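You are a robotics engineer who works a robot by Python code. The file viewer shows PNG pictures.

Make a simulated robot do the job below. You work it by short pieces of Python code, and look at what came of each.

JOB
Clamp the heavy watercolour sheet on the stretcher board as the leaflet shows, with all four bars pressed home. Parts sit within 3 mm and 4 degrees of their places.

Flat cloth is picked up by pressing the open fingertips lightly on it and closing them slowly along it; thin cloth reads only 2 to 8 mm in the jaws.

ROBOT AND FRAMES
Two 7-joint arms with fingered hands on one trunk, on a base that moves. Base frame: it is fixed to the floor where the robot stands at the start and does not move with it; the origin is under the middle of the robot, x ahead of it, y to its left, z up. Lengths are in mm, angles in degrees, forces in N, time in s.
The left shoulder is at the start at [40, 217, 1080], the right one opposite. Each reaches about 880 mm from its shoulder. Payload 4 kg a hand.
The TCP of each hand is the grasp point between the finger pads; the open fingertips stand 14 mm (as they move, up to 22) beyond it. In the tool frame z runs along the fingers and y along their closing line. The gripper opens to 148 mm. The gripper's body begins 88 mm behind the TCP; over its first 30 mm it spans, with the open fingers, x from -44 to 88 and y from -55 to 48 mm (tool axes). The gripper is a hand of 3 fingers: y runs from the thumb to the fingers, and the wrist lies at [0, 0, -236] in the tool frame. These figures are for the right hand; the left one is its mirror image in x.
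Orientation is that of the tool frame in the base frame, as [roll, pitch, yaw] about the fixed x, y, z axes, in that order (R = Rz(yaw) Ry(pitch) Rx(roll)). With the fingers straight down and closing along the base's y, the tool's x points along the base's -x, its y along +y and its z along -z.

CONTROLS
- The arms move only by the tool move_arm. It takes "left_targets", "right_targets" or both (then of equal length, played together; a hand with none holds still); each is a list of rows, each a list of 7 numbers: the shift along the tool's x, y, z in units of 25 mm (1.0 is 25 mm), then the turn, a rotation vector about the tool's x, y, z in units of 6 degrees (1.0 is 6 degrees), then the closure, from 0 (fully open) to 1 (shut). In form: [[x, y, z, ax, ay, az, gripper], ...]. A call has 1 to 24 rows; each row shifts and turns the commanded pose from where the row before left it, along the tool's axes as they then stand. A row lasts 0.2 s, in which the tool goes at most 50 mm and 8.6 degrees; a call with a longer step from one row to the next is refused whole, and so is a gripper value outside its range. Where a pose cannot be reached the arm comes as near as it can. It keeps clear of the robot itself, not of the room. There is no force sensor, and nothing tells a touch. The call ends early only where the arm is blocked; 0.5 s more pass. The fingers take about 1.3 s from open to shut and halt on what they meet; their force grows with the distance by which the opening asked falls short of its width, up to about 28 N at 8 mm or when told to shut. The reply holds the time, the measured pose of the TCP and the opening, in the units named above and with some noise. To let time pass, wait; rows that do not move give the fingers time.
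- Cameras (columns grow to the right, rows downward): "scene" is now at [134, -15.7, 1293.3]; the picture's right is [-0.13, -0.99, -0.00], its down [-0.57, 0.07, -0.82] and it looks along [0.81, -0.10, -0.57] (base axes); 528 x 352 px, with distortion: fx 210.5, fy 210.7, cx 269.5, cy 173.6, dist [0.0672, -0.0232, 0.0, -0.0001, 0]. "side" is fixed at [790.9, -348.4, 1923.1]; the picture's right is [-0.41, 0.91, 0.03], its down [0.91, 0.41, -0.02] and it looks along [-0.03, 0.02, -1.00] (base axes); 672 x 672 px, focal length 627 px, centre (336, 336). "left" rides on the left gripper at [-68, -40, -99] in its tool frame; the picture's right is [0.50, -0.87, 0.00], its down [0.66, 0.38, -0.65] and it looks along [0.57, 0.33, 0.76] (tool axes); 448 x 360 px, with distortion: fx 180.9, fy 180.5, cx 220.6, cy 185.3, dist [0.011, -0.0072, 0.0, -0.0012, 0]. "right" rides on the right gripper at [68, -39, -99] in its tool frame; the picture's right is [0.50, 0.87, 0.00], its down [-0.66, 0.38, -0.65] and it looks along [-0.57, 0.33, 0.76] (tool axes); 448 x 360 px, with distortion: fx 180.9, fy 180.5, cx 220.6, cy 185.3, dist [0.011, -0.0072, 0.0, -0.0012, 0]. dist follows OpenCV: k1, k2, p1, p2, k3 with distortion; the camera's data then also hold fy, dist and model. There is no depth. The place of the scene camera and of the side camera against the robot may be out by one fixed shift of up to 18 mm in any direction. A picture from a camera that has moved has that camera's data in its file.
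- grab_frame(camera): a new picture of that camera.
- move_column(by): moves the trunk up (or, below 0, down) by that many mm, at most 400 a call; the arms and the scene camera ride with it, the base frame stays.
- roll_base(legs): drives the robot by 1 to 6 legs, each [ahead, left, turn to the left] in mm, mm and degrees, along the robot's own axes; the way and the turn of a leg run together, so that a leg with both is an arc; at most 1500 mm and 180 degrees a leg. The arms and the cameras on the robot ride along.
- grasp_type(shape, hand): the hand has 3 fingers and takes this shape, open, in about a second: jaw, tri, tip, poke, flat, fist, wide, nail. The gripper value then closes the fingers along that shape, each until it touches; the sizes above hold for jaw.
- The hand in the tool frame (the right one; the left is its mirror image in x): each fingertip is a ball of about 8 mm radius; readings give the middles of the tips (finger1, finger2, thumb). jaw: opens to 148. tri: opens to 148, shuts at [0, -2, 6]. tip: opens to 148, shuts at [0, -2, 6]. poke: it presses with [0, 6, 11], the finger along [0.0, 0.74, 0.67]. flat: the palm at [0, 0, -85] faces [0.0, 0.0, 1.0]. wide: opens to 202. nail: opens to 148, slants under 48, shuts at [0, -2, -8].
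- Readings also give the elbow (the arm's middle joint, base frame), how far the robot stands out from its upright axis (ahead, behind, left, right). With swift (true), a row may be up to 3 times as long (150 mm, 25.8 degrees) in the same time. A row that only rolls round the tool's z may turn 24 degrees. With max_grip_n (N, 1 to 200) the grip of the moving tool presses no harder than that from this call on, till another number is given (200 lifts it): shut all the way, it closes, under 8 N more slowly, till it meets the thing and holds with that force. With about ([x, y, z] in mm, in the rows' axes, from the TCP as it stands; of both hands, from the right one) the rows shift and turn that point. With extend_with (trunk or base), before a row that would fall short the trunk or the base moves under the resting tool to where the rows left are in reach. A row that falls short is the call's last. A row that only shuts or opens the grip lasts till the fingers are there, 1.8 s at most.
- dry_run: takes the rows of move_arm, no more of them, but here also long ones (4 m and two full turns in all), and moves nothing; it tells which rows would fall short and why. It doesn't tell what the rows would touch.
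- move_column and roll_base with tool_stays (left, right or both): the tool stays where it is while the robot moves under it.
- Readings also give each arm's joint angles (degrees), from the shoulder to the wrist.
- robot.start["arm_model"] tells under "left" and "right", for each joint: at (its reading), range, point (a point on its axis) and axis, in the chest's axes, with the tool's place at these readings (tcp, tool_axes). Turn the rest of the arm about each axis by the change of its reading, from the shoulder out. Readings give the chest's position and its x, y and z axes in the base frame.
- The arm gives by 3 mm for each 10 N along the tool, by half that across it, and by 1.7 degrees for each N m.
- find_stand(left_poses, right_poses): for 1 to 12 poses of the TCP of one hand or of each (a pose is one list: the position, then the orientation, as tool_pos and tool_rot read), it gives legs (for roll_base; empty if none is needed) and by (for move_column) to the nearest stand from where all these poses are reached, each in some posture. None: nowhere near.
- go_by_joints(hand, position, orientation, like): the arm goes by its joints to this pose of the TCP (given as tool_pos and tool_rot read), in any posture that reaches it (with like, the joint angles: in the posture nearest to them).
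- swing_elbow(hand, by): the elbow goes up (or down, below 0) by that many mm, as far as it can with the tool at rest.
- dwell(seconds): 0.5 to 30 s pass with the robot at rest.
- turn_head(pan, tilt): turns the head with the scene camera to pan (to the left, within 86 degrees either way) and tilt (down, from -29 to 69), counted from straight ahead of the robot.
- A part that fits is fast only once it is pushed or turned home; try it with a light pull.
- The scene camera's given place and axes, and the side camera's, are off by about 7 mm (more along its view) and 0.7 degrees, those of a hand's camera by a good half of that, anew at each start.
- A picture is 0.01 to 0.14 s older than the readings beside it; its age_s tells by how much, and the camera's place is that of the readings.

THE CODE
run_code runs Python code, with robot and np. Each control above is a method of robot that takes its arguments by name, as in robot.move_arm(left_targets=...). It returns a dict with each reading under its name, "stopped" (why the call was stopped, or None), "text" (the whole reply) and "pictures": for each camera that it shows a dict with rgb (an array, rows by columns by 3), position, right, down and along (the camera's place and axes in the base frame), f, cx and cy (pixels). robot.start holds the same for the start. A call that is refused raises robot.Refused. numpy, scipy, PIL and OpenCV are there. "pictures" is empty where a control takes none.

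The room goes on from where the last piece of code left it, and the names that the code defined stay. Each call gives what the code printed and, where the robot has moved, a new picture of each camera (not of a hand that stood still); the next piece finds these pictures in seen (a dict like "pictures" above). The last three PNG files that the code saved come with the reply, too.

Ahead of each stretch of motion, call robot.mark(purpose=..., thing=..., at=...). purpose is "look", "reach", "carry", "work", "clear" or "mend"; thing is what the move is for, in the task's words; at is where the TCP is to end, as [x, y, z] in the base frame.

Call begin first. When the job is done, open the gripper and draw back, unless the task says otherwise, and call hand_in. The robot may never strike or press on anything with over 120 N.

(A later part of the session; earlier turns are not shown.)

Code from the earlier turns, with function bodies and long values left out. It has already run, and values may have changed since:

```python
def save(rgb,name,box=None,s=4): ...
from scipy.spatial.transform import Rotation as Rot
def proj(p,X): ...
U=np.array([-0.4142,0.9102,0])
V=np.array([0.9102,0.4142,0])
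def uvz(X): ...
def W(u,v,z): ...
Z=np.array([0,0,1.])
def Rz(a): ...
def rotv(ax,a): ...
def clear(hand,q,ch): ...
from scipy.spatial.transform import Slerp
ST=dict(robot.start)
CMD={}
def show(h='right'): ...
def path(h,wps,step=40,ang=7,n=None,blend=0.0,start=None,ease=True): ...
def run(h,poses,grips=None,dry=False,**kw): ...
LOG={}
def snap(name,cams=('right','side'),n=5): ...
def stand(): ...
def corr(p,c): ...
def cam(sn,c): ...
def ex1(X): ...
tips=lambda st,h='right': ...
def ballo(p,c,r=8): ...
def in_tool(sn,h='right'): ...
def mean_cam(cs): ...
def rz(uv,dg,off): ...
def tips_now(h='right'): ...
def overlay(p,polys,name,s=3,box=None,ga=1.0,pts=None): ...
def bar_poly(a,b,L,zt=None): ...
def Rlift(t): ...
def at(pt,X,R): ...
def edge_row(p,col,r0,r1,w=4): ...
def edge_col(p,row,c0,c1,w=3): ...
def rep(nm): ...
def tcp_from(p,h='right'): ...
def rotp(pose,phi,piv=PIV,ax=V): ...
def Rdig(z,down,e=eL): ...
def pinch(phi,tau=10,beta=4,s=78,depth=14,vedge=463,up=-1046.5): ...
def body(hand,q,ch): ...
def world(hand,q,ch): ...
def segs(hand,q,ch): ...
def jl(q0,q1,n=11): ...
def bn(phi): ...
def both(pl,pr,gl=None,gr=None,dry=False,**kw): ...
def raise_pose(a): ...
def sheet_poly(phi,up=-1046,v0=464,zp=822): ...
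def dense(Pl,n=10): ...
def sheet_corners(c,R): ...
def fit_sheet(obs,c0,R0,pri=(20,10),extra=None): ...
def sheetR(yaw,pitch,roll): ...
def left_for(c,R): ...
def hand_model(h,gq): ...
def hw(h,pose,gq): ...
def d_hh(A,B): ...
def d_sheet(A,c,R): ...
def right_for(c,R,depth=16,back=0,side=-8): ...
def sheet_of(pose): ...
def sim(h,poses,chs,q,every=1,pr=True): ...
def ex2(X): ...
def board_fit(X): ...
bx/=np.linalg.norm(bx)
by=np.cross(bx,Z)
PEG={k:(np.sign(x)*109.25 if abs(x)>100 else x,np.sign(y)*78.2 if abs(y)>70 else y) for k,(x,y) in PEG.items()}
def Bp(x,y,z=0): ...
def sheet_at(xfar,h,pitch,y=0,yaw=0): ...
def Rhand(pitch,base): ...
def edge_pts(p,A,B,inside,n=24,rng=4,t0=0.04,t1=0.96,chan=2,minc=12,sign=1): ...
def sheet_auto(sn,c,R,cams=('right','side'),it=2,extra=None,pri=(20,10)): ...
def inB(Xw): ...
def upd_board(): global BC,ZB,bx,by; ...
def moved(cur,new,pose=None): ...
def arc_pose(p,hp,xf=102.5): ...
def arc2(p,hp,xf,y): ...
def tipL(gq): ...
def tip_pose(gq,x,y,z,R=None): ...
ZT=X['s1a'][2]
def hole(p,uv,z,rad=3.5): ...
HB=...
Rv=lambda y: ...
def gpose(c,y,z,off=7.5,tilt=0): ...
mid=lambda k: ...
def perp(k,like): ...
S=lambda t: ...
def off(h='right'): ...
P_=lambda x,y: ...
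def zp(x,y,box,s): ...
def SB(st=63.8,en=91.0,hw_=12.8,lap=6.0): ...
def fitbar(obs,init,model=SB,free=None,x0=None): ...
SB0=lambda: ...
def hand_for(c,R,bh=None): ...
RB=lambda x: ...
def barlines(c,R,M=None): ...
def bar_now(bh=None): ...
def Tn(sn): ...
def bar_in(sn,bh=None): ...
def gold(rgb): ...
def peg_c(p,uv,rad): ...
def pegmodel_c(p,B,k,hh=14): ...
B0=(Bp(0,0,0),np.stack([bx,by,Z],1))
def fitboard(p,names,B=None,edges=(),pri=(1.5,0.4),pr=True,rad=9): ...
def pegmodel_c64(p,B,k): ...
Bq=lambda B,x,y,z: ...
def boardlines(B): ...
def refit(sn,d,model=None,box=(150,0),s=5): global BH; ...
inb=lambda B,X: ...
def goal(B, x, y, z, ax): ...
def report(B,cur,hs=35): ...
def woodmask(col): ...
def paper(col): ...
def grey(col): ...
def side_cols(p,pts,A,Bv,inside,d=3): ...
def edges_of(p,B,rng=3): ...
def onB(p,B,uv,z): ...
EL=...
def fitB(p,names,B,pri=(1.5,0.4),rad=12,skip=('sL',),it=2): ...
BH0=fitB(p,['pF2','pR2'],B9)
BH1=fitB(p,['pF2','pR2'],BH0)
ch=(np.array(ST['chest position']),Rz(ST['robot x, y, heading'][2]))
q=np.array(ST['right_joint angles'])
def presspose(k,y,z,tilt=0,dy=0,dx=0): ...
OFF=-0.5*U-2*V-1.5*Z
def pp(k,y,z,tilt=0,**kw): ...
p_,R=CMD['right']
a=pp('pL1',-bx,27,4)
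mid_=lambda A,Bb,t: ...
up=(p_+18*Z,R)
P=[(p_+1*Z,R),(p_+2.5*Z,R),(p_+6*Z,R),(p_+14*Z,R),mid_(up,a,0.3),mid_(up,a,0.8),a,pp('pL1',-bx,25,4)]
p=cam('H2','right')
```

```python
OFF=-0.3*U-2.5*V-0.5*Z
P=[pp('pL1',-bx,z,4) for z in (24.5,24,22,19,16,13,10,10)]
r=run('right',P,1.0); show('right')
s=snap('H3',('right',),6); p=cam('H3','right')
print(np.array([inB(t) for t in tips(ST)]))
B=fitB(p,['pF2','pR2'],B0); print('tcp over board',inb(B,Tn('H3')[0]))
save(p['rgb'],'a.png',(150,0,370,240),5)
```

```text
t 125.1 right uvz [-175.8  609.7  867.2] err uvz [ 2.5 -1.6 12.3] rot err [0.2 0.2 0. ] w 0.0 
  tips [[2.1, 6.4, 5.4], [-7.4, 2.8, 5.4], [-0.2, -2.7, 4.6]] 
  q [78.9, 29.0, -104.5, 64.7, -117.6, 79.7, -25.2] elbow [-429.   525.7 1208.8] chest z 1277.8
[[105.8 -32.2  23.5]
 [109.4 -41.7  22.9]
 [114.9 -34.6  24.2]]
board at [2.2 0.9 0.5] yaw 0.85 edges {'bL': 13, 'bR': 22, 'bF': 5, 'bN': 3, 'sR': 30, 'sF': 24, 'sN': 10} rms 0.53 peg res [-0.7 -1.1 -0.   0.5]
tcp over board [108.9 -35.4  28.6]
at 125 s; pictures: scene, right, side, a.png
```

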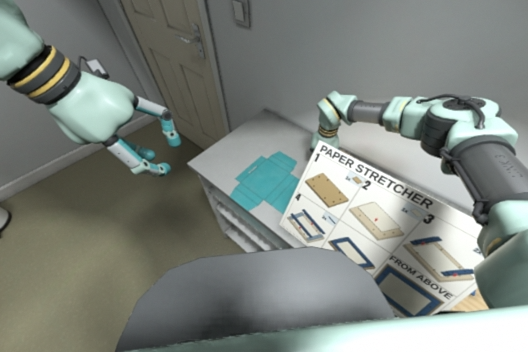

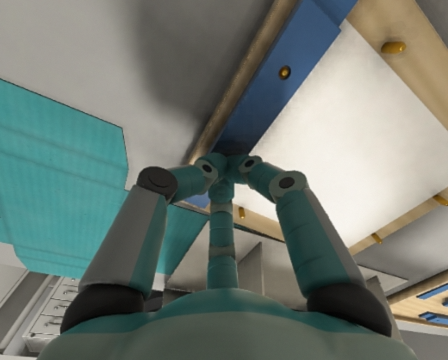

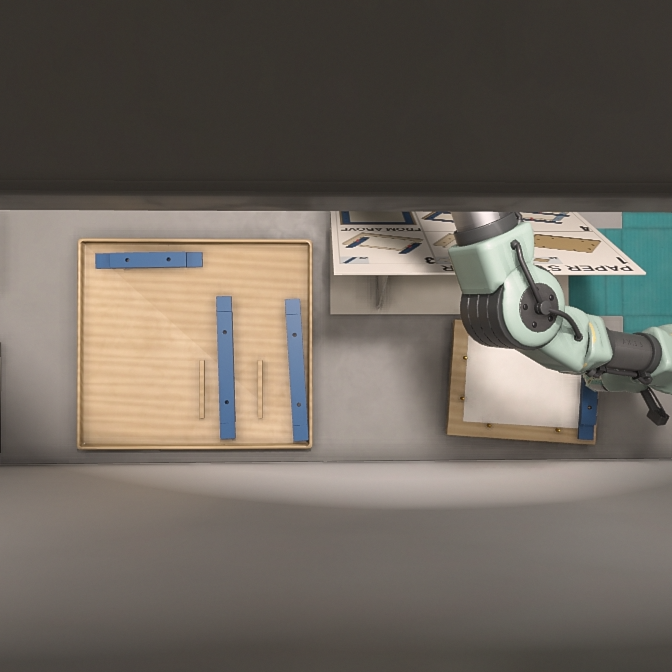

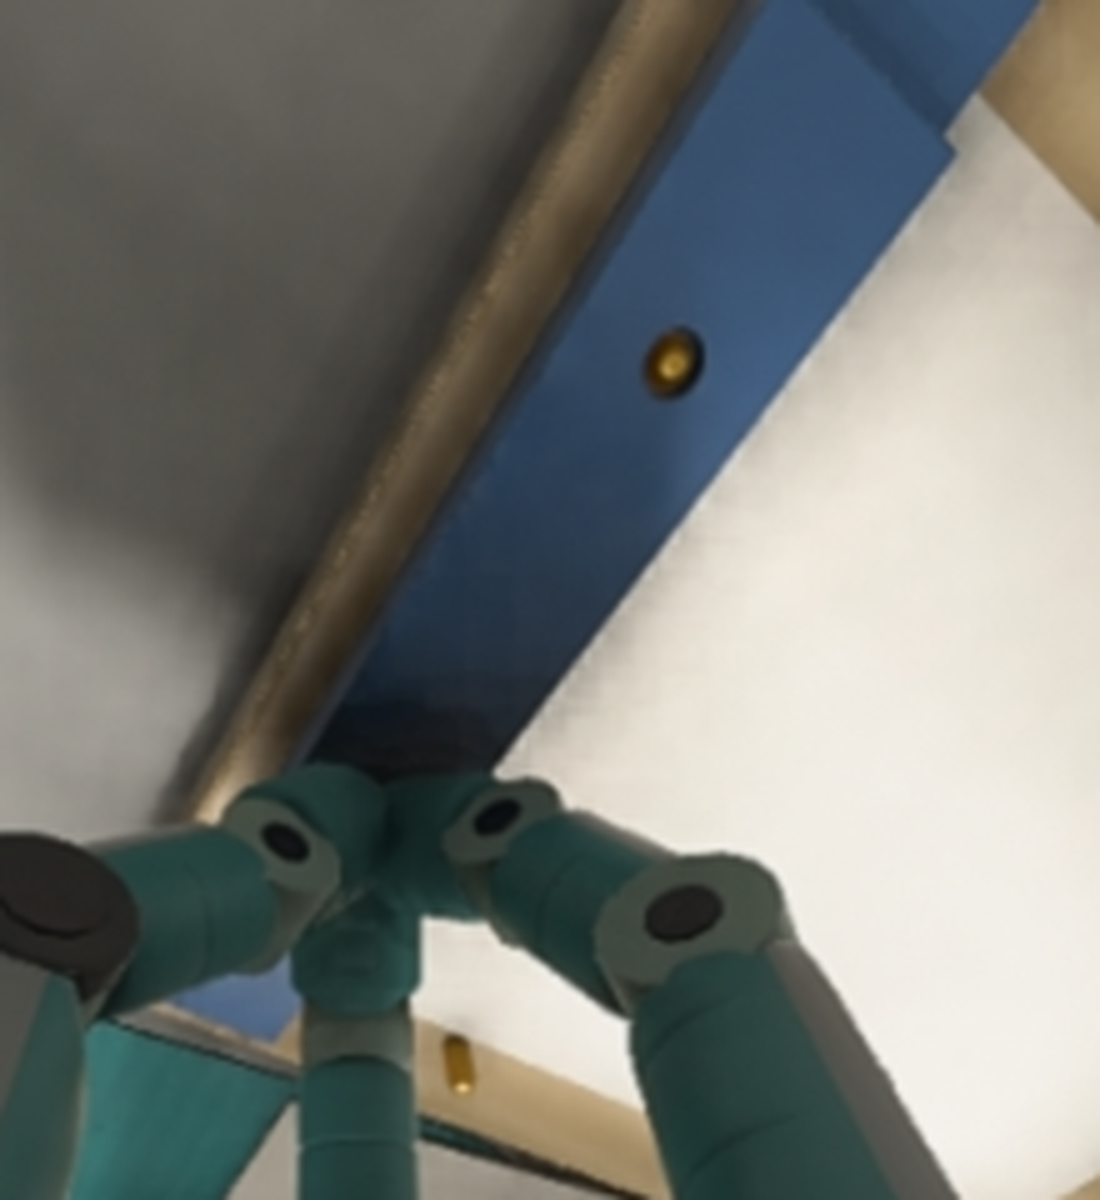

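```python
B=fitB(p,['pF2','pR2','pN2'],B,pri=(1.5,1.5),it=3,rad=11)
BB=(B[0]-(B[0]-B0[0])@Z*Z, Rz(np.degrees(np.arctan2(np.cross(bx,B[1][:,0])@Z,bx@B[1][:,0])))@B0[1])
def presspose(k,y,z,tilt=0,dy=0,dx=0):
    R=rotv(bx,-tilt)@Rv(y); return at(np.array([0,1.0,6.]),Bq(BB,PEG[k][0]+dx,PEG[k][1]+dy,z),R)
a=CMD['right']; 
P=[(a[0]+8*Z,a[1]),(a[0]+16*Z,a[1])]+[pp('pL1',-bx,z,4,dy=d) for d,z in((14,29),(42,30),(64,28),(70,25))]+[pp('pL2',-bx,z,4) for z in(22,18,14,10,10)]
r=run('right',P,1.0); show('right')
s=snap('H4',('right',),6); p=cam('H4','right')
print(np.array([inb(BB,t) for t in tips(ST)]))
save(p['rgb'],'a.png',None,2.5)
```

```text
board at [2.2 1.  0.5] yaw 0.82 edges {'bL': 13, 'bR': 22, 'bF': 5, 'sR': 30, 'sF': 24, 'sN': 10} rms 0.62 peg res [-0.5 -1.   0.1  0.4 -1.2 -0.1]
t 127.5 right uvz [-179.1  684.2  868. ] err uvz [ 1.1  0.3 13.1] rot err [0.1 0.2 0.1] w 0.0 
  tips [[2.1, 6.4, 5.4], [-8.0, 3.0, 6.3], [-0.2, -2.7, 4.6]] 
  q [77.1, 22.2, -102.7, 36.4, -109.7, 80.4, -48.4] elbow [-392.2  506.4 1193.6] chest z 1279.4
[[105.5  39.8  24.4]
 [108.8  29.8  22.7]
 [114.6  37.3  25. ]]
at 128 s; pictures: scene, right, side, a.png
```

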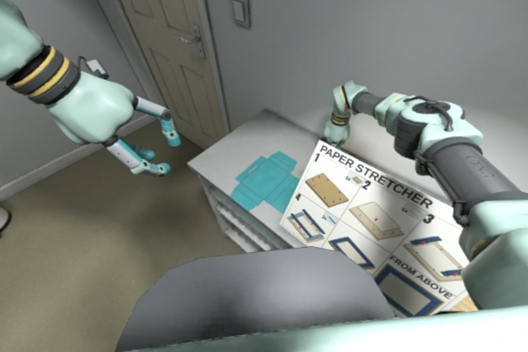

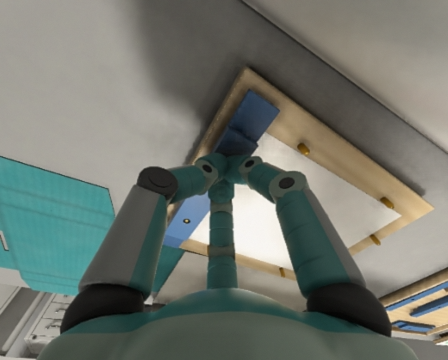

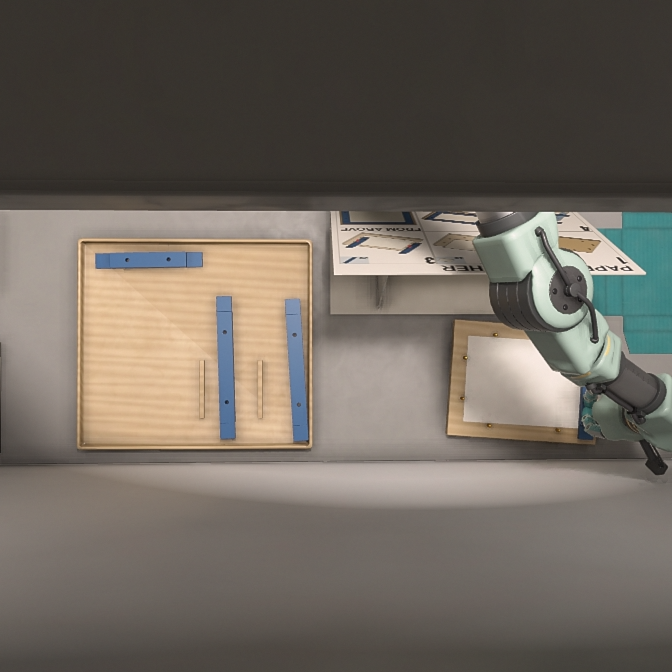

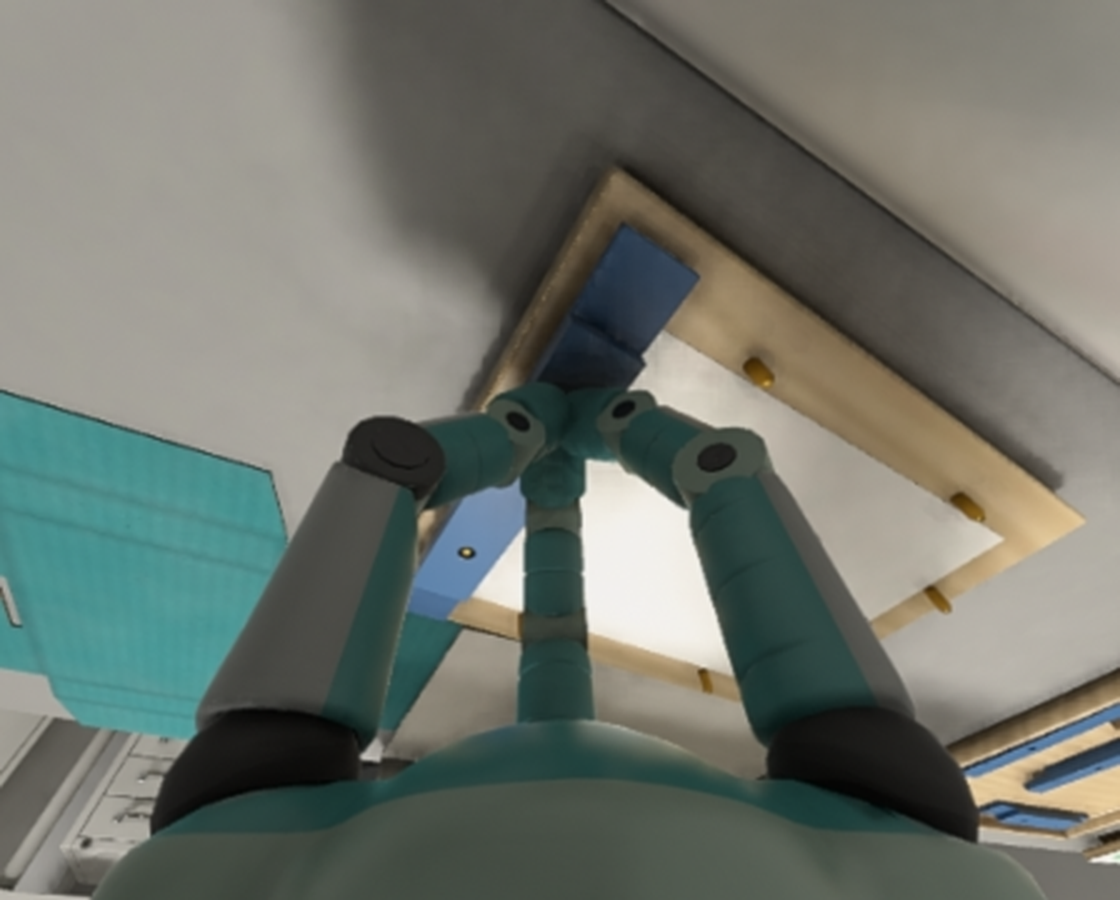

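```python
B4=fitB(p,['pF2','pF1','pR2','pN1'],BB,pri=(1.5,1.0),it=3,rad=9)
for z in (13.3,): 
    cur=goal(B4,109.25,0,z,(0,1,0))
    overlay(p,boardlines(B4)+barlines(*cur),'a.png',s=7,box=(150,60,320,260))
save(p['rgb'],'b.png',(170,205,202,237),18)
save(LOG['H1']['right']['rgb'],'c.png',(183,166,215,198),18)
print(inb(B4,p['position']))
```

```text
board at [3.5 0.7 1.6] yaw 0.53 edges {'bL': 8, 'bR': 21, 'bF': 5, 'bN': 18, 'sR': 18, 'sF': 30, 'sN': 25} rms 0.48 peg res [-1.4 -0.  -0.   0.1  0.2  0.2 -0.5 -0.3]
[150.8  98.8 134.8]
at 128 s; pictures: a.png, b.png, c.png
```

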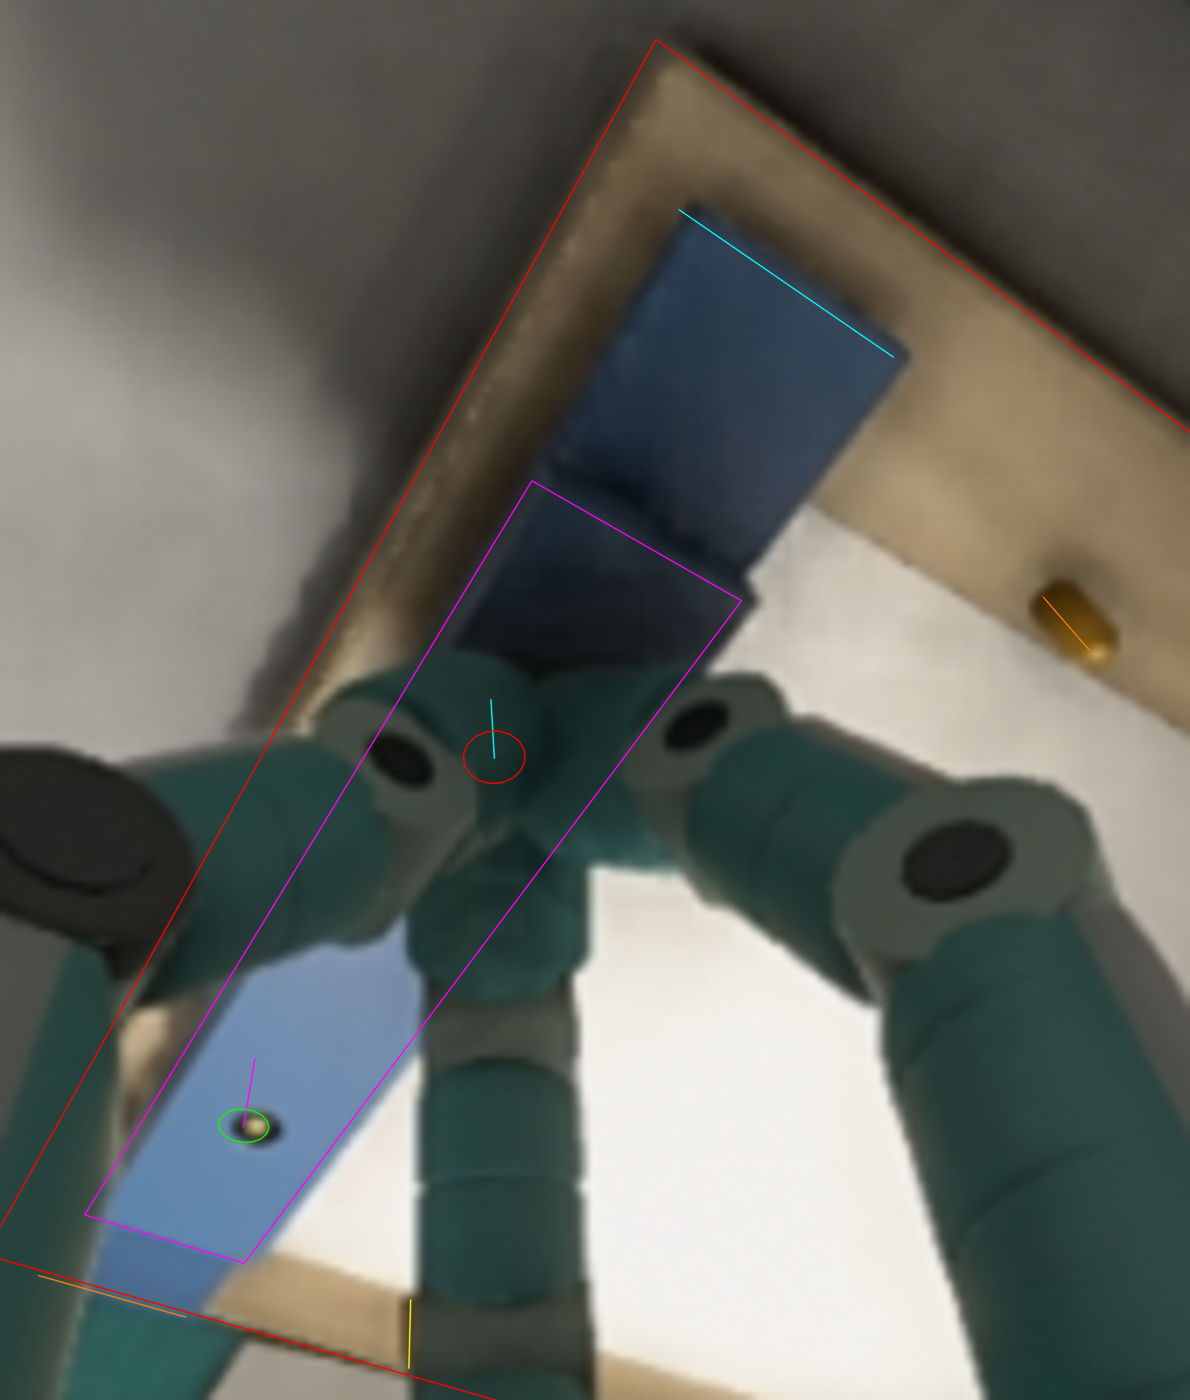

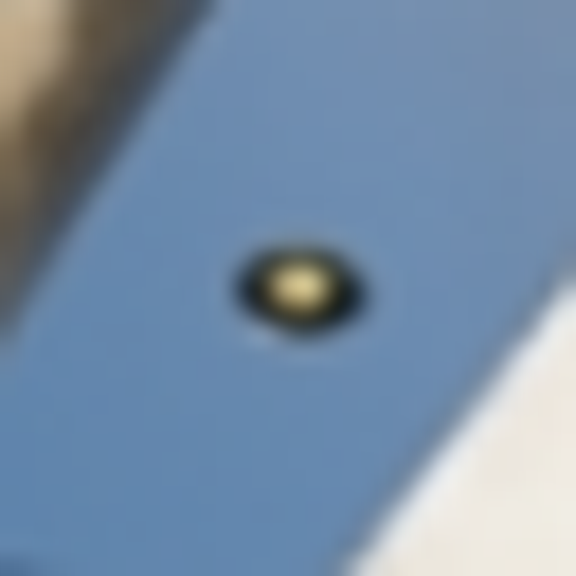

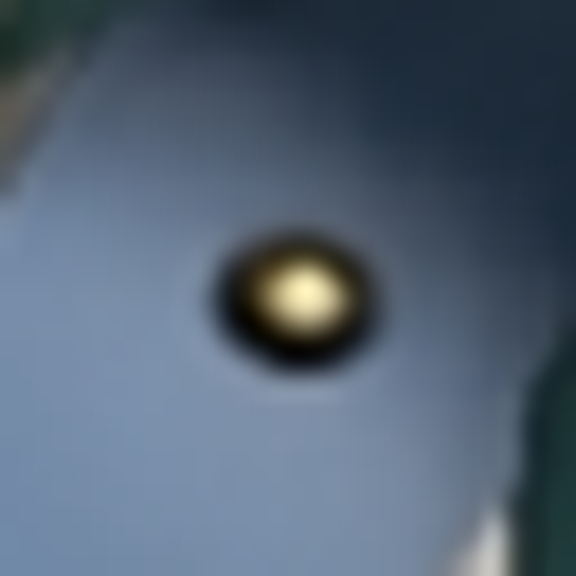

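```python
def edgerep(p,B):
    for k,(pts,z) in edges_of(p,B,3).items():
        Q=onB(p,B,pts,z); a=0 if k[1] in 'LR' else 1; co=np.polyfit(Q[:,1-a],Q[:,a],1); print('  ',k,len(pts),'offset',co[1].round(2),'slope',np.degrees(co[0]).round(2),'range',Q[:,1-a].min().round(),Q[:,1-a].max().round(),'mean',Q[:,a].mean().round(2),'sd',np.std(Q[:,a]-np.polyval(co,Q[:,1-a])).round(2))
Bx=fitB(p,['pF2','pF1','pR2','pN1'],BB,pri=(1.5,1.0),it=3,rad=9,skip=tuple(EL)); edgerep(p,Bx)
p3=cam('H3','right'); B3=fitB(p3,['pF2','pR2','pN2','pR1'],BB,pri=(1.5,1.0),it=3,rad=11,skip=tuple(EL)); edgerep(p3,B3)
p2=cam('H2','right'); B2=fitB(p2,['pF2','pR2','pR1'],B0,pri=(1.5,1.0),it=3,rad=11,skip=('sL','sR','sF','sN')); edgerep(p2,B2)
overlay(p,boardlines(Bx)+barlines(*goal(Bx,109.25,0,13.3,(0,1,0))),'a.png',s=7,box=(150,60,320,260))
```

```text
board at [2.3 0.7 1.1] yaw 0.76 edges {} rms 0.39 peg res [-0.   0.  -0.1  0.   0.2  0.1 -0.1 -0.2]
   bL 10 offset 131.2 slope 0.35 range 21.0 92.0 mean 131.57 sd 0.23
   bR 21 offset -129.74 slope -0.36 range -7.0 92.0 mean -130.01 sd 0.25
   bF 5 offset 100.25 slope 0.36 range -120.0 -95.0 mean 99.58 sd 0.06
   bN 20 offset -99.14 slope -0.15 range -107.0 83.0 mean -99.08 sd 0.36
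   sR 18 offset -105.73 slope 0.09 range 5.0 68.0 mean -105.68 sd 0.12
   sF 32 offset 73.43 slope -0.44 range -97.0 92.0 mean 73.4 sd 0.07
   sN 24 offset -74.9 slope -0.46 range -77.0 86.0 mean -74.88 sd 0.18
board at [ 0.9  1.1 -0.1] yaw 0.78 edges {} rms 0.27 peg res [ 0.   0.   0.   0.1 -0.1  0.   0.  -0.2]
   bL 13 offset 131.54 slope -0.09 range -35.0 35.0 mean 131.55 sd 0.16
   bR 22 offset -129.94 slope 0.15 range -78.0 31.0 mean -129.99 sd 0.13
   bF 5 offset 99.54 slope 0.05 range 34.0 58.0 mean 99.58 sd 0.0
   bN 4 offset -99.97 slope -0.15 range -15.0 34.0 mean -99.98 sd 0.03
   sR 30 offset -105.81 slope 0.43 range -69.0 40.0 mean -105.93 sd 0.11
   sF 25 offset 73.9 slope -0.31 range -27.0 92.0 mean 73.73 sd 0.02
   sN 10 offset -74.97 slope -0.39 range 17.0 71.0 mean -75.25 sd 0.12
board at [ 1.6 -0.8  2.2] yaw -0.21 edges {'bL': 16, 'bR': 21, 'bF': 5, 'bN': 6} rms 0.55 peg res [-0.6 -0.7  0.2  0.2 -0.2  0.1]
   bL 15 offset 130.21 slope -0.09 range -35.0 45.0 mean 130.21 sd 0.19
   bR 21 offset -129.9 slope 0.36 range -73.0 31.0 mean -130.03 sd 0.15
   bF 5 offset 99.04 slope 0.2 range 28.0 52.0 mean 99.18 sd 0.03
   bN 6 offset -98.7 slope 0.53 range -27.0 4.0 mean -98.81 sd 0.09
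   sR 29 offset -105.45 slope 0.6 range -61.0 44.0 mean -105.55 sd 0.14
   sF 25 offset 73.85 slope -0.17 range -32.0 87.0 mean 73.77 sd 0.03
   sN 11 offset -73.96 slope 0.13 range 2.0 52.0 mean -73.9 sd 0.1
at 128 s; pictures: a.png
```

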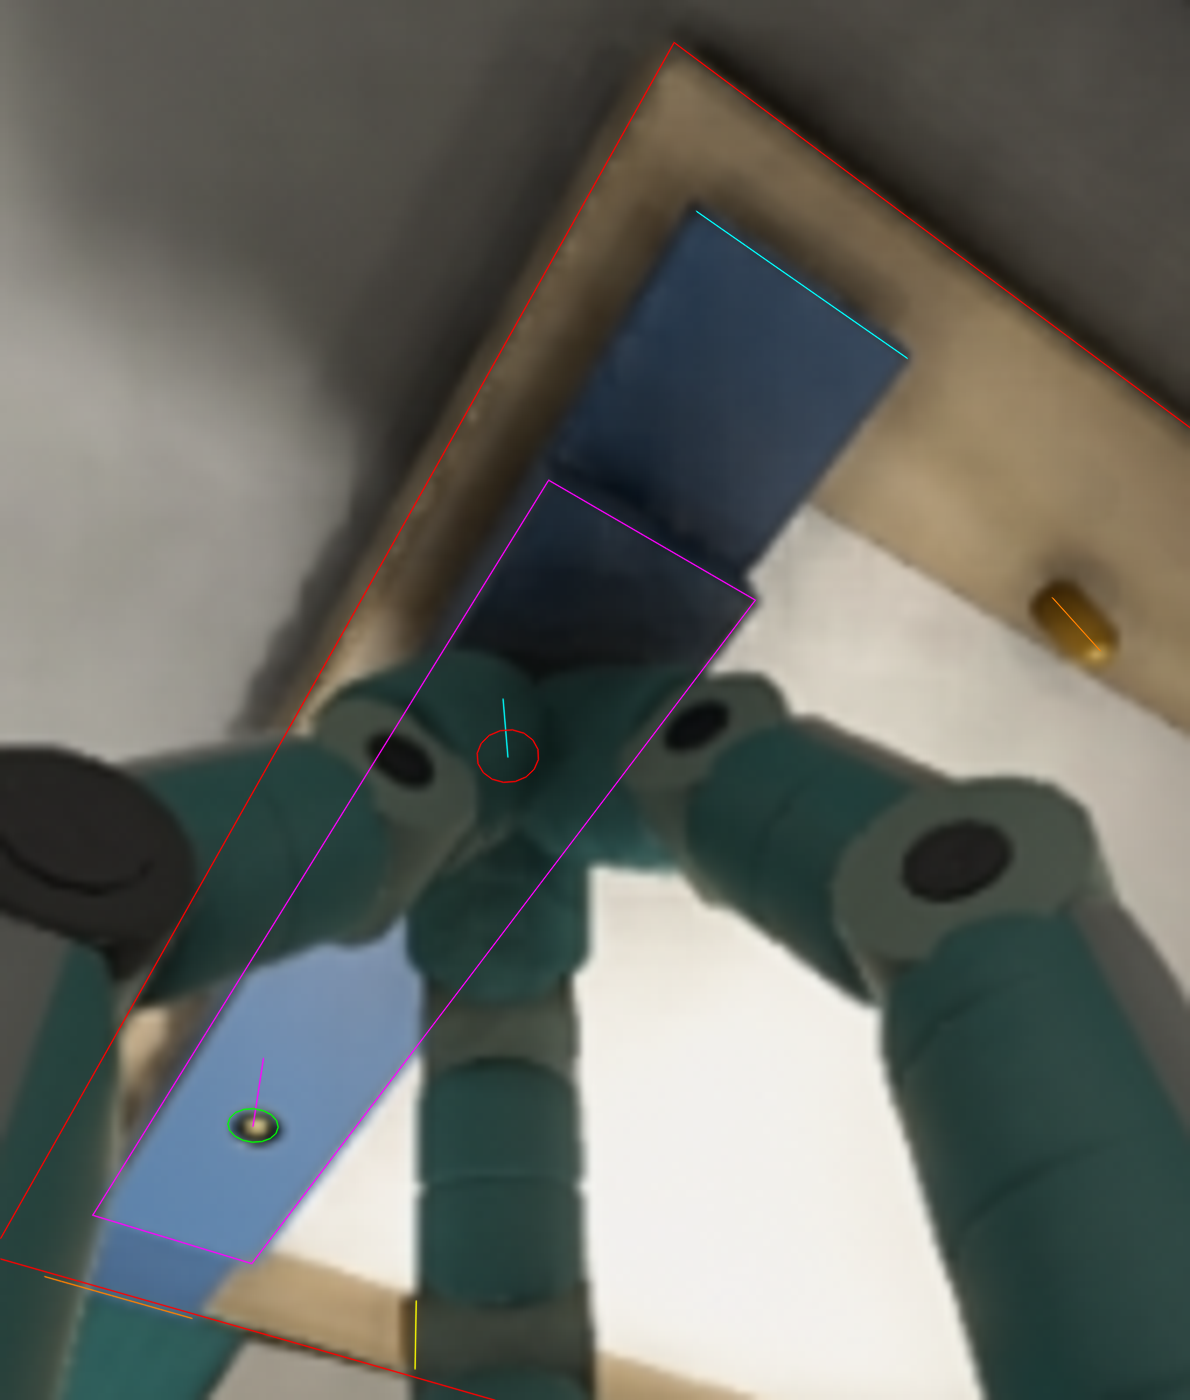

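```python
def setBB(B,dx=0,dy=0):
    global BB
    BB=(B[0]-(B[0]-B0[0])@Z*Z+dx*bx+dy*by, Rz(np.degrees(np.arctan2(np.cross(bx,B[1][:,0])@Z,bx@B[1][:,0])))@B0[1])
setBB(Bx,-0.5,0)
EL['sR']=(0,-105.8,0.35); EL['sF']=(1,73.7,-0.38)
OFF=0.5*U-1.5*V-1.0*Z
def gp(x,y,z,yv,off=7.6,tilt=0):   # commanded pose with the tip centres z over the board, straddling a bar whose axis is at x,y
    R=rotv(bx,-tilt)@Rv(yv); a=at(np.array([0,-off,6.]),Bq(BB,x,y,z),R); return (a[0]-OFF,a[1])
yv=-BB[1][:,0]
robot.mark(purpose='work',thing='short bar (light pull to check it is fast)',at=[float(x) for x in gp(109.25,0,11.3,yv)[0]+OFF])
a=CMD['right']
P=[(a[0]+9*Z,a[1]),(a[0]+19*Z,a[1]),gp(111,24,33,yv,tilt=2.5),gp(110,8,33,yv,tilt=1),gp(109.25,0,29,yv),gp(109.25,0,23,yv),gp(109.25,0,16,yv),gp(109.25,0,11.6,yv)]
r=run('right',P,[1,0.95,0.66,0.66,0.66,0.66,0.66,0.66]); show('right')
print(np.array([inb(BB,t) for t in tips(ST)]))
s=snap('H5',('right',),6); p=cam('H5','right')
B5=fitB(p,['pF2','pF1','pR2'],BB,it=3,rad=11,skip=('sL','bL')); print('tcp',inb(B5,Tn('H5')[0]))
overlay(p,boardlines(B5)+barlines(*goal(B5,109.25,0,13.3,(0,1,0))),'a.png',s=5,box=(150,0,370,240))
```

```text
t 130.2 right uvz [-186.7  644.   856.6] err uvz [ 0.6 -3.4 -0.4] rot err [-0.1 -0.1 -0.1] w 49.2 
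  tips [[28.9, 16.7, 6.9], [-28.1, 15.5, 6.2], [0.1, -32.9, 6.2]] 
  q [77.0, 27.3, -102.7, 50.6, -110.3, 80.6, -39.5] elbow [-419.5  524.6 1194.8] chest z 1278.9
[[ 85.   27.   11.3]
 [ 86.  -30.   12.1]
 [134.5  -1.9  11.9]]
board at [2.  1.2 0.2] yaw 0.7 edges {'bR': 13, 'bF': 5, 'bN': 20, 'sR': 18, 'sF': 29, 'sN': 25} rms 0.23 peg res [-0.1  0.   0.6  0.1 -0.1  0.1]
tcp [103.3   0.3  17.7]
at 130 s; pictures: scene, right, side, a.png
```

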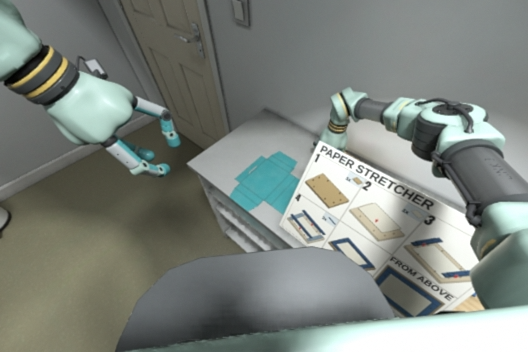

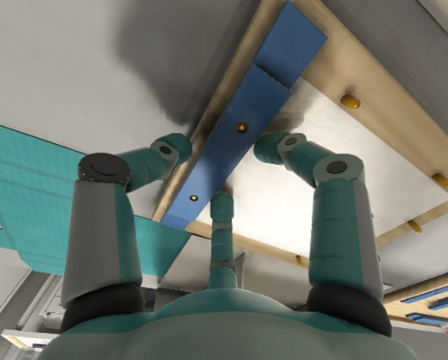

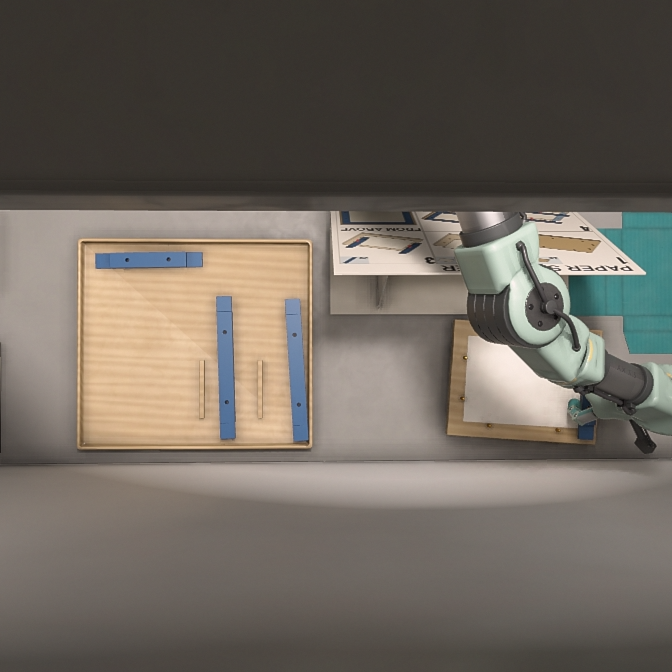

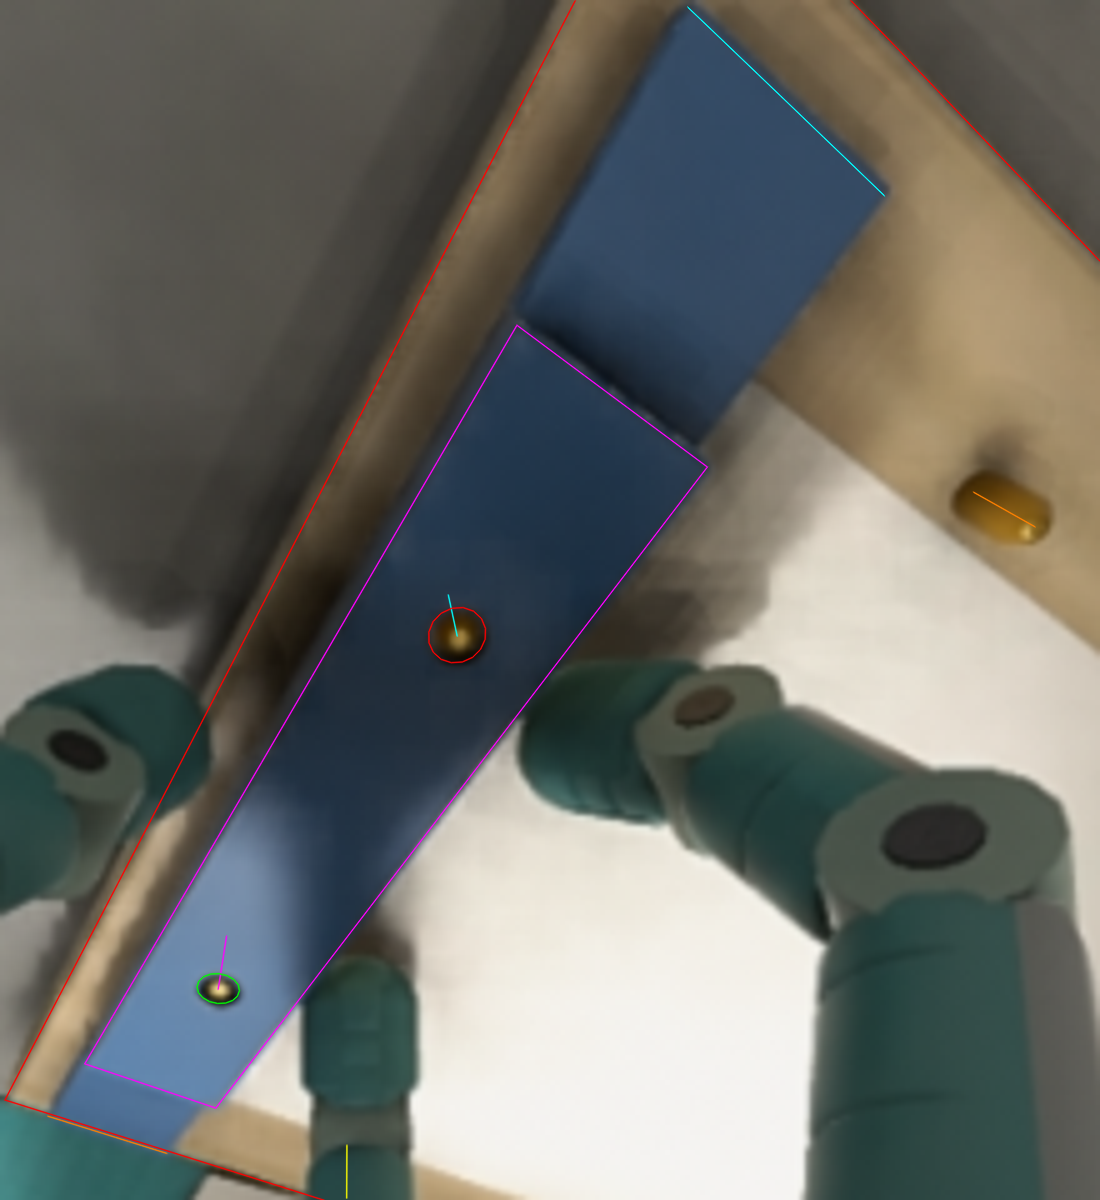

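```python
a=CMD['right']; a=(a[0]-1*bx-0.6*Z,a[1])
r=run('right',[a],0.78,max_grip_n=3); r=run('right',[a],0.78,max_grip_n=3); print(ST['right_fingertips'],ST['time'])
r=run('right',[(a[0]+z*Z,a[1]) for z in (1.5,3,4.5)],0.78); show('right')
s=snap('H6',('right',),6); p=cam('H6','right')
B6=fitB(p,['pF2','pF1','pR2'],B5,it=3,rad=11,skip=('sL','bL')); print('tcp',inb(B6,Tn('H6')[0]), 'board up',B6[1][:,2].round(3))
overlay(p,boardlines(B6)+barlines(*goal(B6,109.25,0,13.3,(0,1,0))),'a.png',s=5,box=(150,0,370,240))
```

```text
[[20.0, 12.4, 4.3], [-20.0, 11.7, 4.7], [0.5, -27.1, 5.8]] 132.0
t 133.2 right uvz [-188.7  644.9  856.4] err uvz [-0.3 -2.5 -4.5] rot err [-0.2 -0.2 -0.1] w 35.9 
  tips [[20.8, 12.5, 4.8], [-20.0, 11.7, 4.7], [0.5, -27.1, 5.8]] 
  q [77.3, 28.0, -102.8, 51.8, -110.4, 80.7, -39.1] elbow [-422.6  524.9 1197.7] chest z 1279.4
board at [1.1 0.9 0.3] yaw 1.0 edges {'bR': 15, 'bF': 10, 'bN': 20, 'sR': 20, 'sF': 31, 'sN': 24} rms 0.13 peg res [-0.1  0.1  0.1 -0.1 -0.1  0.2]
tcp [101.6  -0.4  18.4] board up [ 0. -0.  1.]
at 133 s; pictures: scene, right, side, a.png
```

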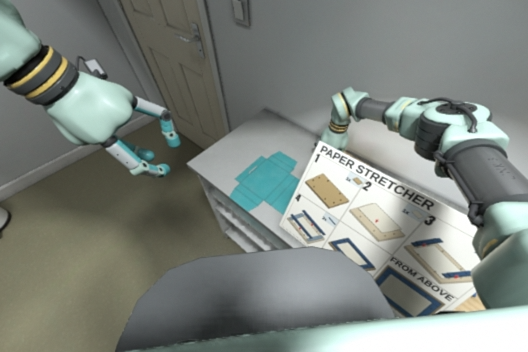

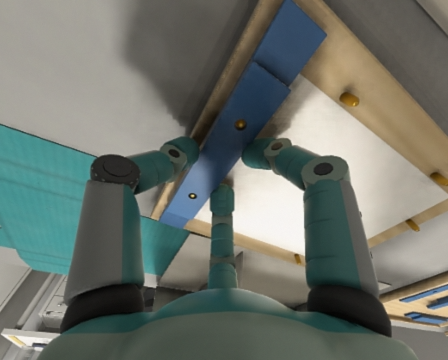

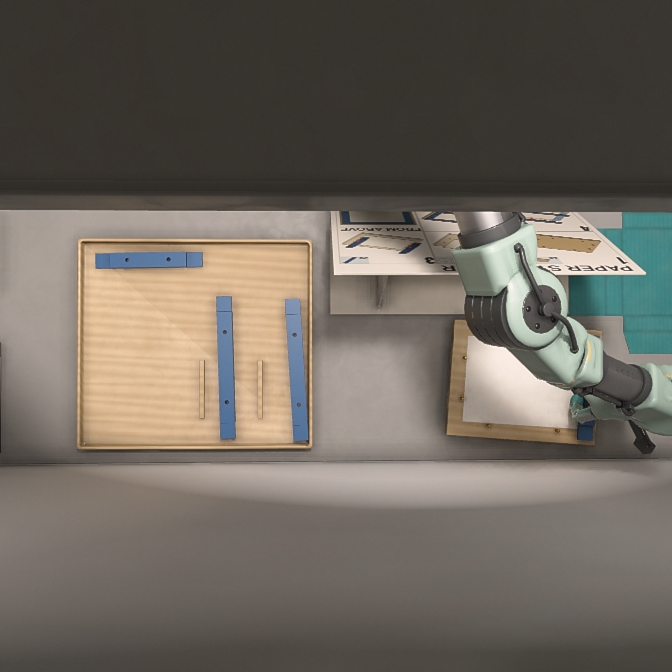

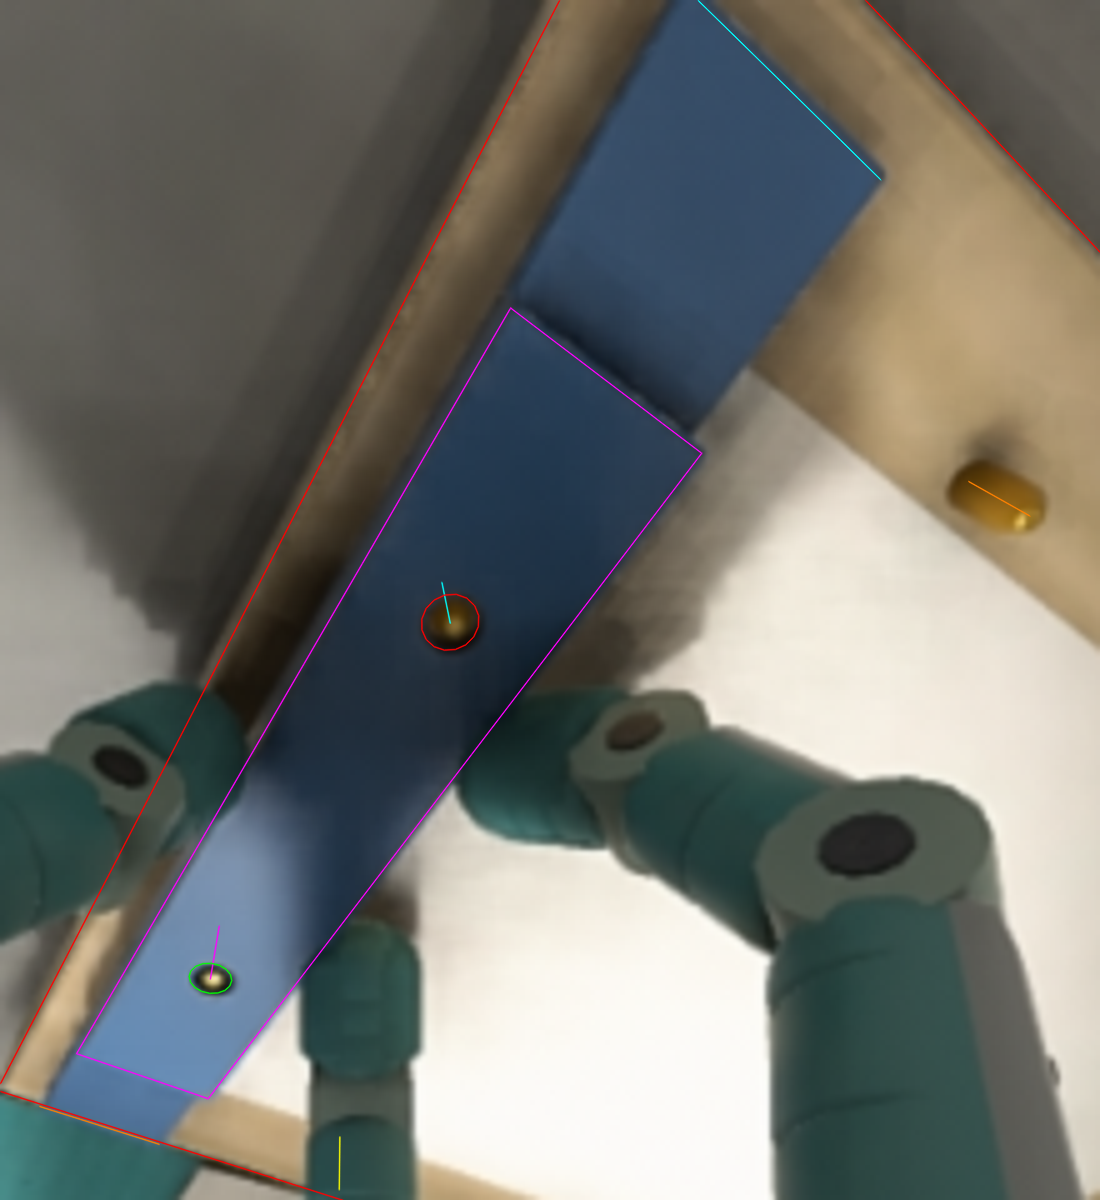

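```python
setBB(B6)
y1=perp('s1',-V); G_s1=gpose(mid('s1'),y1,840,off=3.5); hov=(G_s1[0]+42*Z,G_s1[1])
a=CMD['right']; sl=Slerp([0,1],Rot.from_matrix([a[1],hov[1]])); S=lambda t:sl(t).as_matrix()
pre=[(a[0]-2*Z,a[1]),(a[0]+1*Z,a[1]),(a[0]+12*Z,a[1]),(a[0]+32*Z-8*U,a[1])]
wps=[(W(-260,635,935),S(0.02)),(W(-600,620,945),S(0.25)),(W(-780,560,935),S(0.6)),(hov[0]+15*Z+25*U+18*V,S(0.97)),hov]
P=pre+path('right',wps,step=47,ang=7,blend=60,start=pre[-1])
ch=(np.array(ST['chest position']),Rz(ST['robot x, y, heading'][2]))
print(len(P)); q=sim('right',P,ch,np.array(ST['right_joint angles']),every=2)
r=run('right',P[:24],0.64,dry=True)
```

```text
24
   [  76.5   27.4 -102.6   49.3 -109.7   80.6  -40.7] 0.0 {'up': 117, 'fore': 112, 'hand': 167, 'wall': 122, 'elbow': [-416.0, 523.0, 1197.0]}
   [  78.    28.3 -102.9   51.5 -110.    81.8  -40.1] 0.0 {'up': 126, 'fore': 121, 'hand': 167, 'wall': 122, 'elbow': [-420.0, 526.0, 1206.0]}
   [  82.2   35.8 -103.8   64.6 -111.9   84.   -34.9] 0.0 {'up': 153, 'fore': 150, 'hand': 163, 'wall': 126, 'elbow': [-463.0, 544.0, 1232.0]}
   [  86.    50.8 -104.9   84.8 -115.6   85.5  -26.7] 0.0 {'up': 174, 'fore': 170, 'hand': 153, 'wall': 136, 'elbow': [-556.0, 557.0, 1257.0]}
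   [  86.8   64.9 -105.8   96.8 -118.2   85.1  -23. ] 0.0 {'up': 179, 'fore': 168, 'hand': 149, 'wall': 140, 'elbow': [-645.0, 545.0, 1264.0]}
   [  87.3   78.6 -106.7  103.6 -119.7   84.8  -24.2] 0.0 {'up': 197, 'fore': 161, 'hand': 145, 'wall': 144, 'elbow': [-726.0, 513.0, 1268.0]}
   [  87.3   91.5 -107.   106.1 -119.9   84.5  -29.2] 0.0 {'up': 231, 'fore': 152, 'hand': 138, 'wall': 151, 'elbow': [-793.0, 465.0, 1272.0]}
   [  86.8  103.5 -107.9  107.3 -119.5   82.9  -27.6] 0.0 {'up': 267, 'fore': 152, 'hand': 125, 'wall': 171, 'elbow': [-845.0, 408.0, 1275.0]}
   [  87.   114.6 -109.8  106.  -118.2   80.8  -25.4] 0.0 {'up': 299, 'fore': 174, 'hand': 152, 'wall': 200, 'elbow': [-881.0, 347.0, 1277.0]}
   [  88.2  124.6 -113.1  104.8 -117.7   78.3  -21.7] 0.0 {'up': 322, 'fore': 211, 'hand': 198, 'wall': 243, 'elbow': [-903.0, 286.0, 1274.0]}
   [  90.   134.2 -116.6  103.  -117.8   75.9  -17.8] 0.0 {'up': 338, 'fore': 257, 'hand': 251, 'wall': 296, 'elbow': [-914.0, 226.0, 1267.0]}
   [  92.2  140.9 -119.6   97.6 -116.6   73.6  -18.4] 0.0 {'up': 346, 'fore': 309, 'hand': 303, 'wall': 340, 'elbow': [-915.0, 183.0, 1255.0]}
   [  92.9  141.8 -120.5   95.9 -116.2   73.   -19.6] 0.0 {'up': 346, 'fore': 320, 'hand': 313, 'wall': 348, 'elbow': [-914.0, 177.0, 1251.0]}
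every row is in reach
right fingertips at the last pose, as now bent (base frame): [[769.0, -703.0, 878.0], [751.0, -666.0, 877.0], [795.0, -667.0, 876.0]]
at 133 s; pictures: scene, side
```

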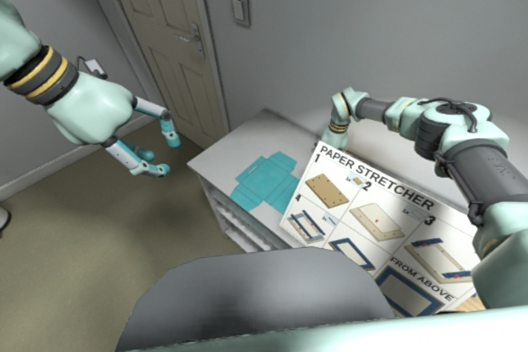

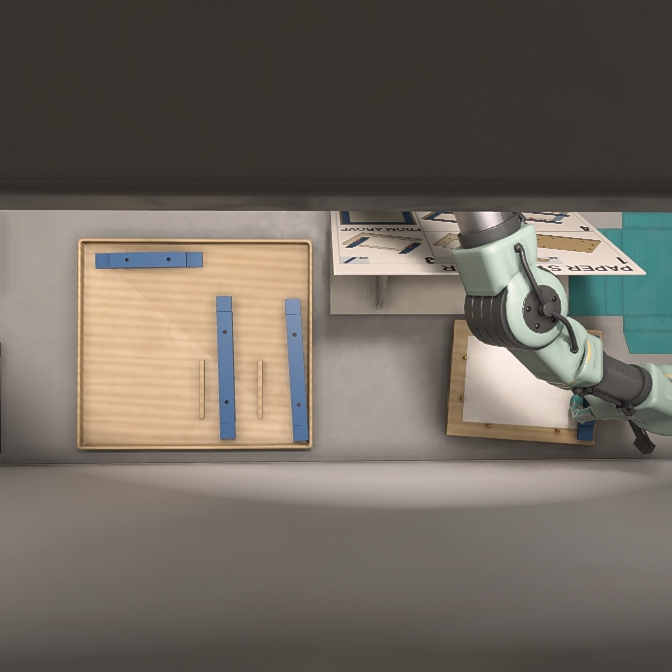

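```python
robot.mark(purpose='reach',thing='short bar',at=[float(x) for x in G_s1[0]+6*V])
r=run('right',P,0.64,max_grip_n=200); show('right')
s=snap('I0',('right','side'),6); p=cam('I0','right')
rim=[dense(np.array([W(-1030,396,840),W(-700,396,840)]))]
overlay(p,[dense(bar_poly(*HB['s1'],181))]+rim,'a.png',s=2.6,pts=HB['s1'])
for h_ in HB['s1']:
    uv=proj(p,[h_])[0]; print(uv, uvz(hole(p,uv,ZT,5))-uvz(h_))
print(uvz(Tn('I0')[0]-CMD['right'][0]))
save(s['side']['rgb'],'b.png',(430,305,620,460),6)
```

```text
t 139.2 right uvz [-936.3  419.6  882.7] err uvz [ 1.2 -2.2  0.7] rot err [-0.1 -0.1 -0.2] w 53.2 
  tips [[30.4, 16.3, 5.5], [-29.9, 18.6, 5.7], [-0.2, -35.4, 5.6]] 
  q [91.7, 142.2, -119.7, 97.9, -116.1, 72.7, -18.5] elbow [-920.   172.5 1251.6] chest z 1275.1
[238.4 102.3] [ 1.6 -1.2  0. ]
[199.2 166.4] [ 1.4 -1.1  0. ]
[ 1.5 -1.9  1.3]
at 139 s; pictures: scene, right, side, a.png, b.png
```

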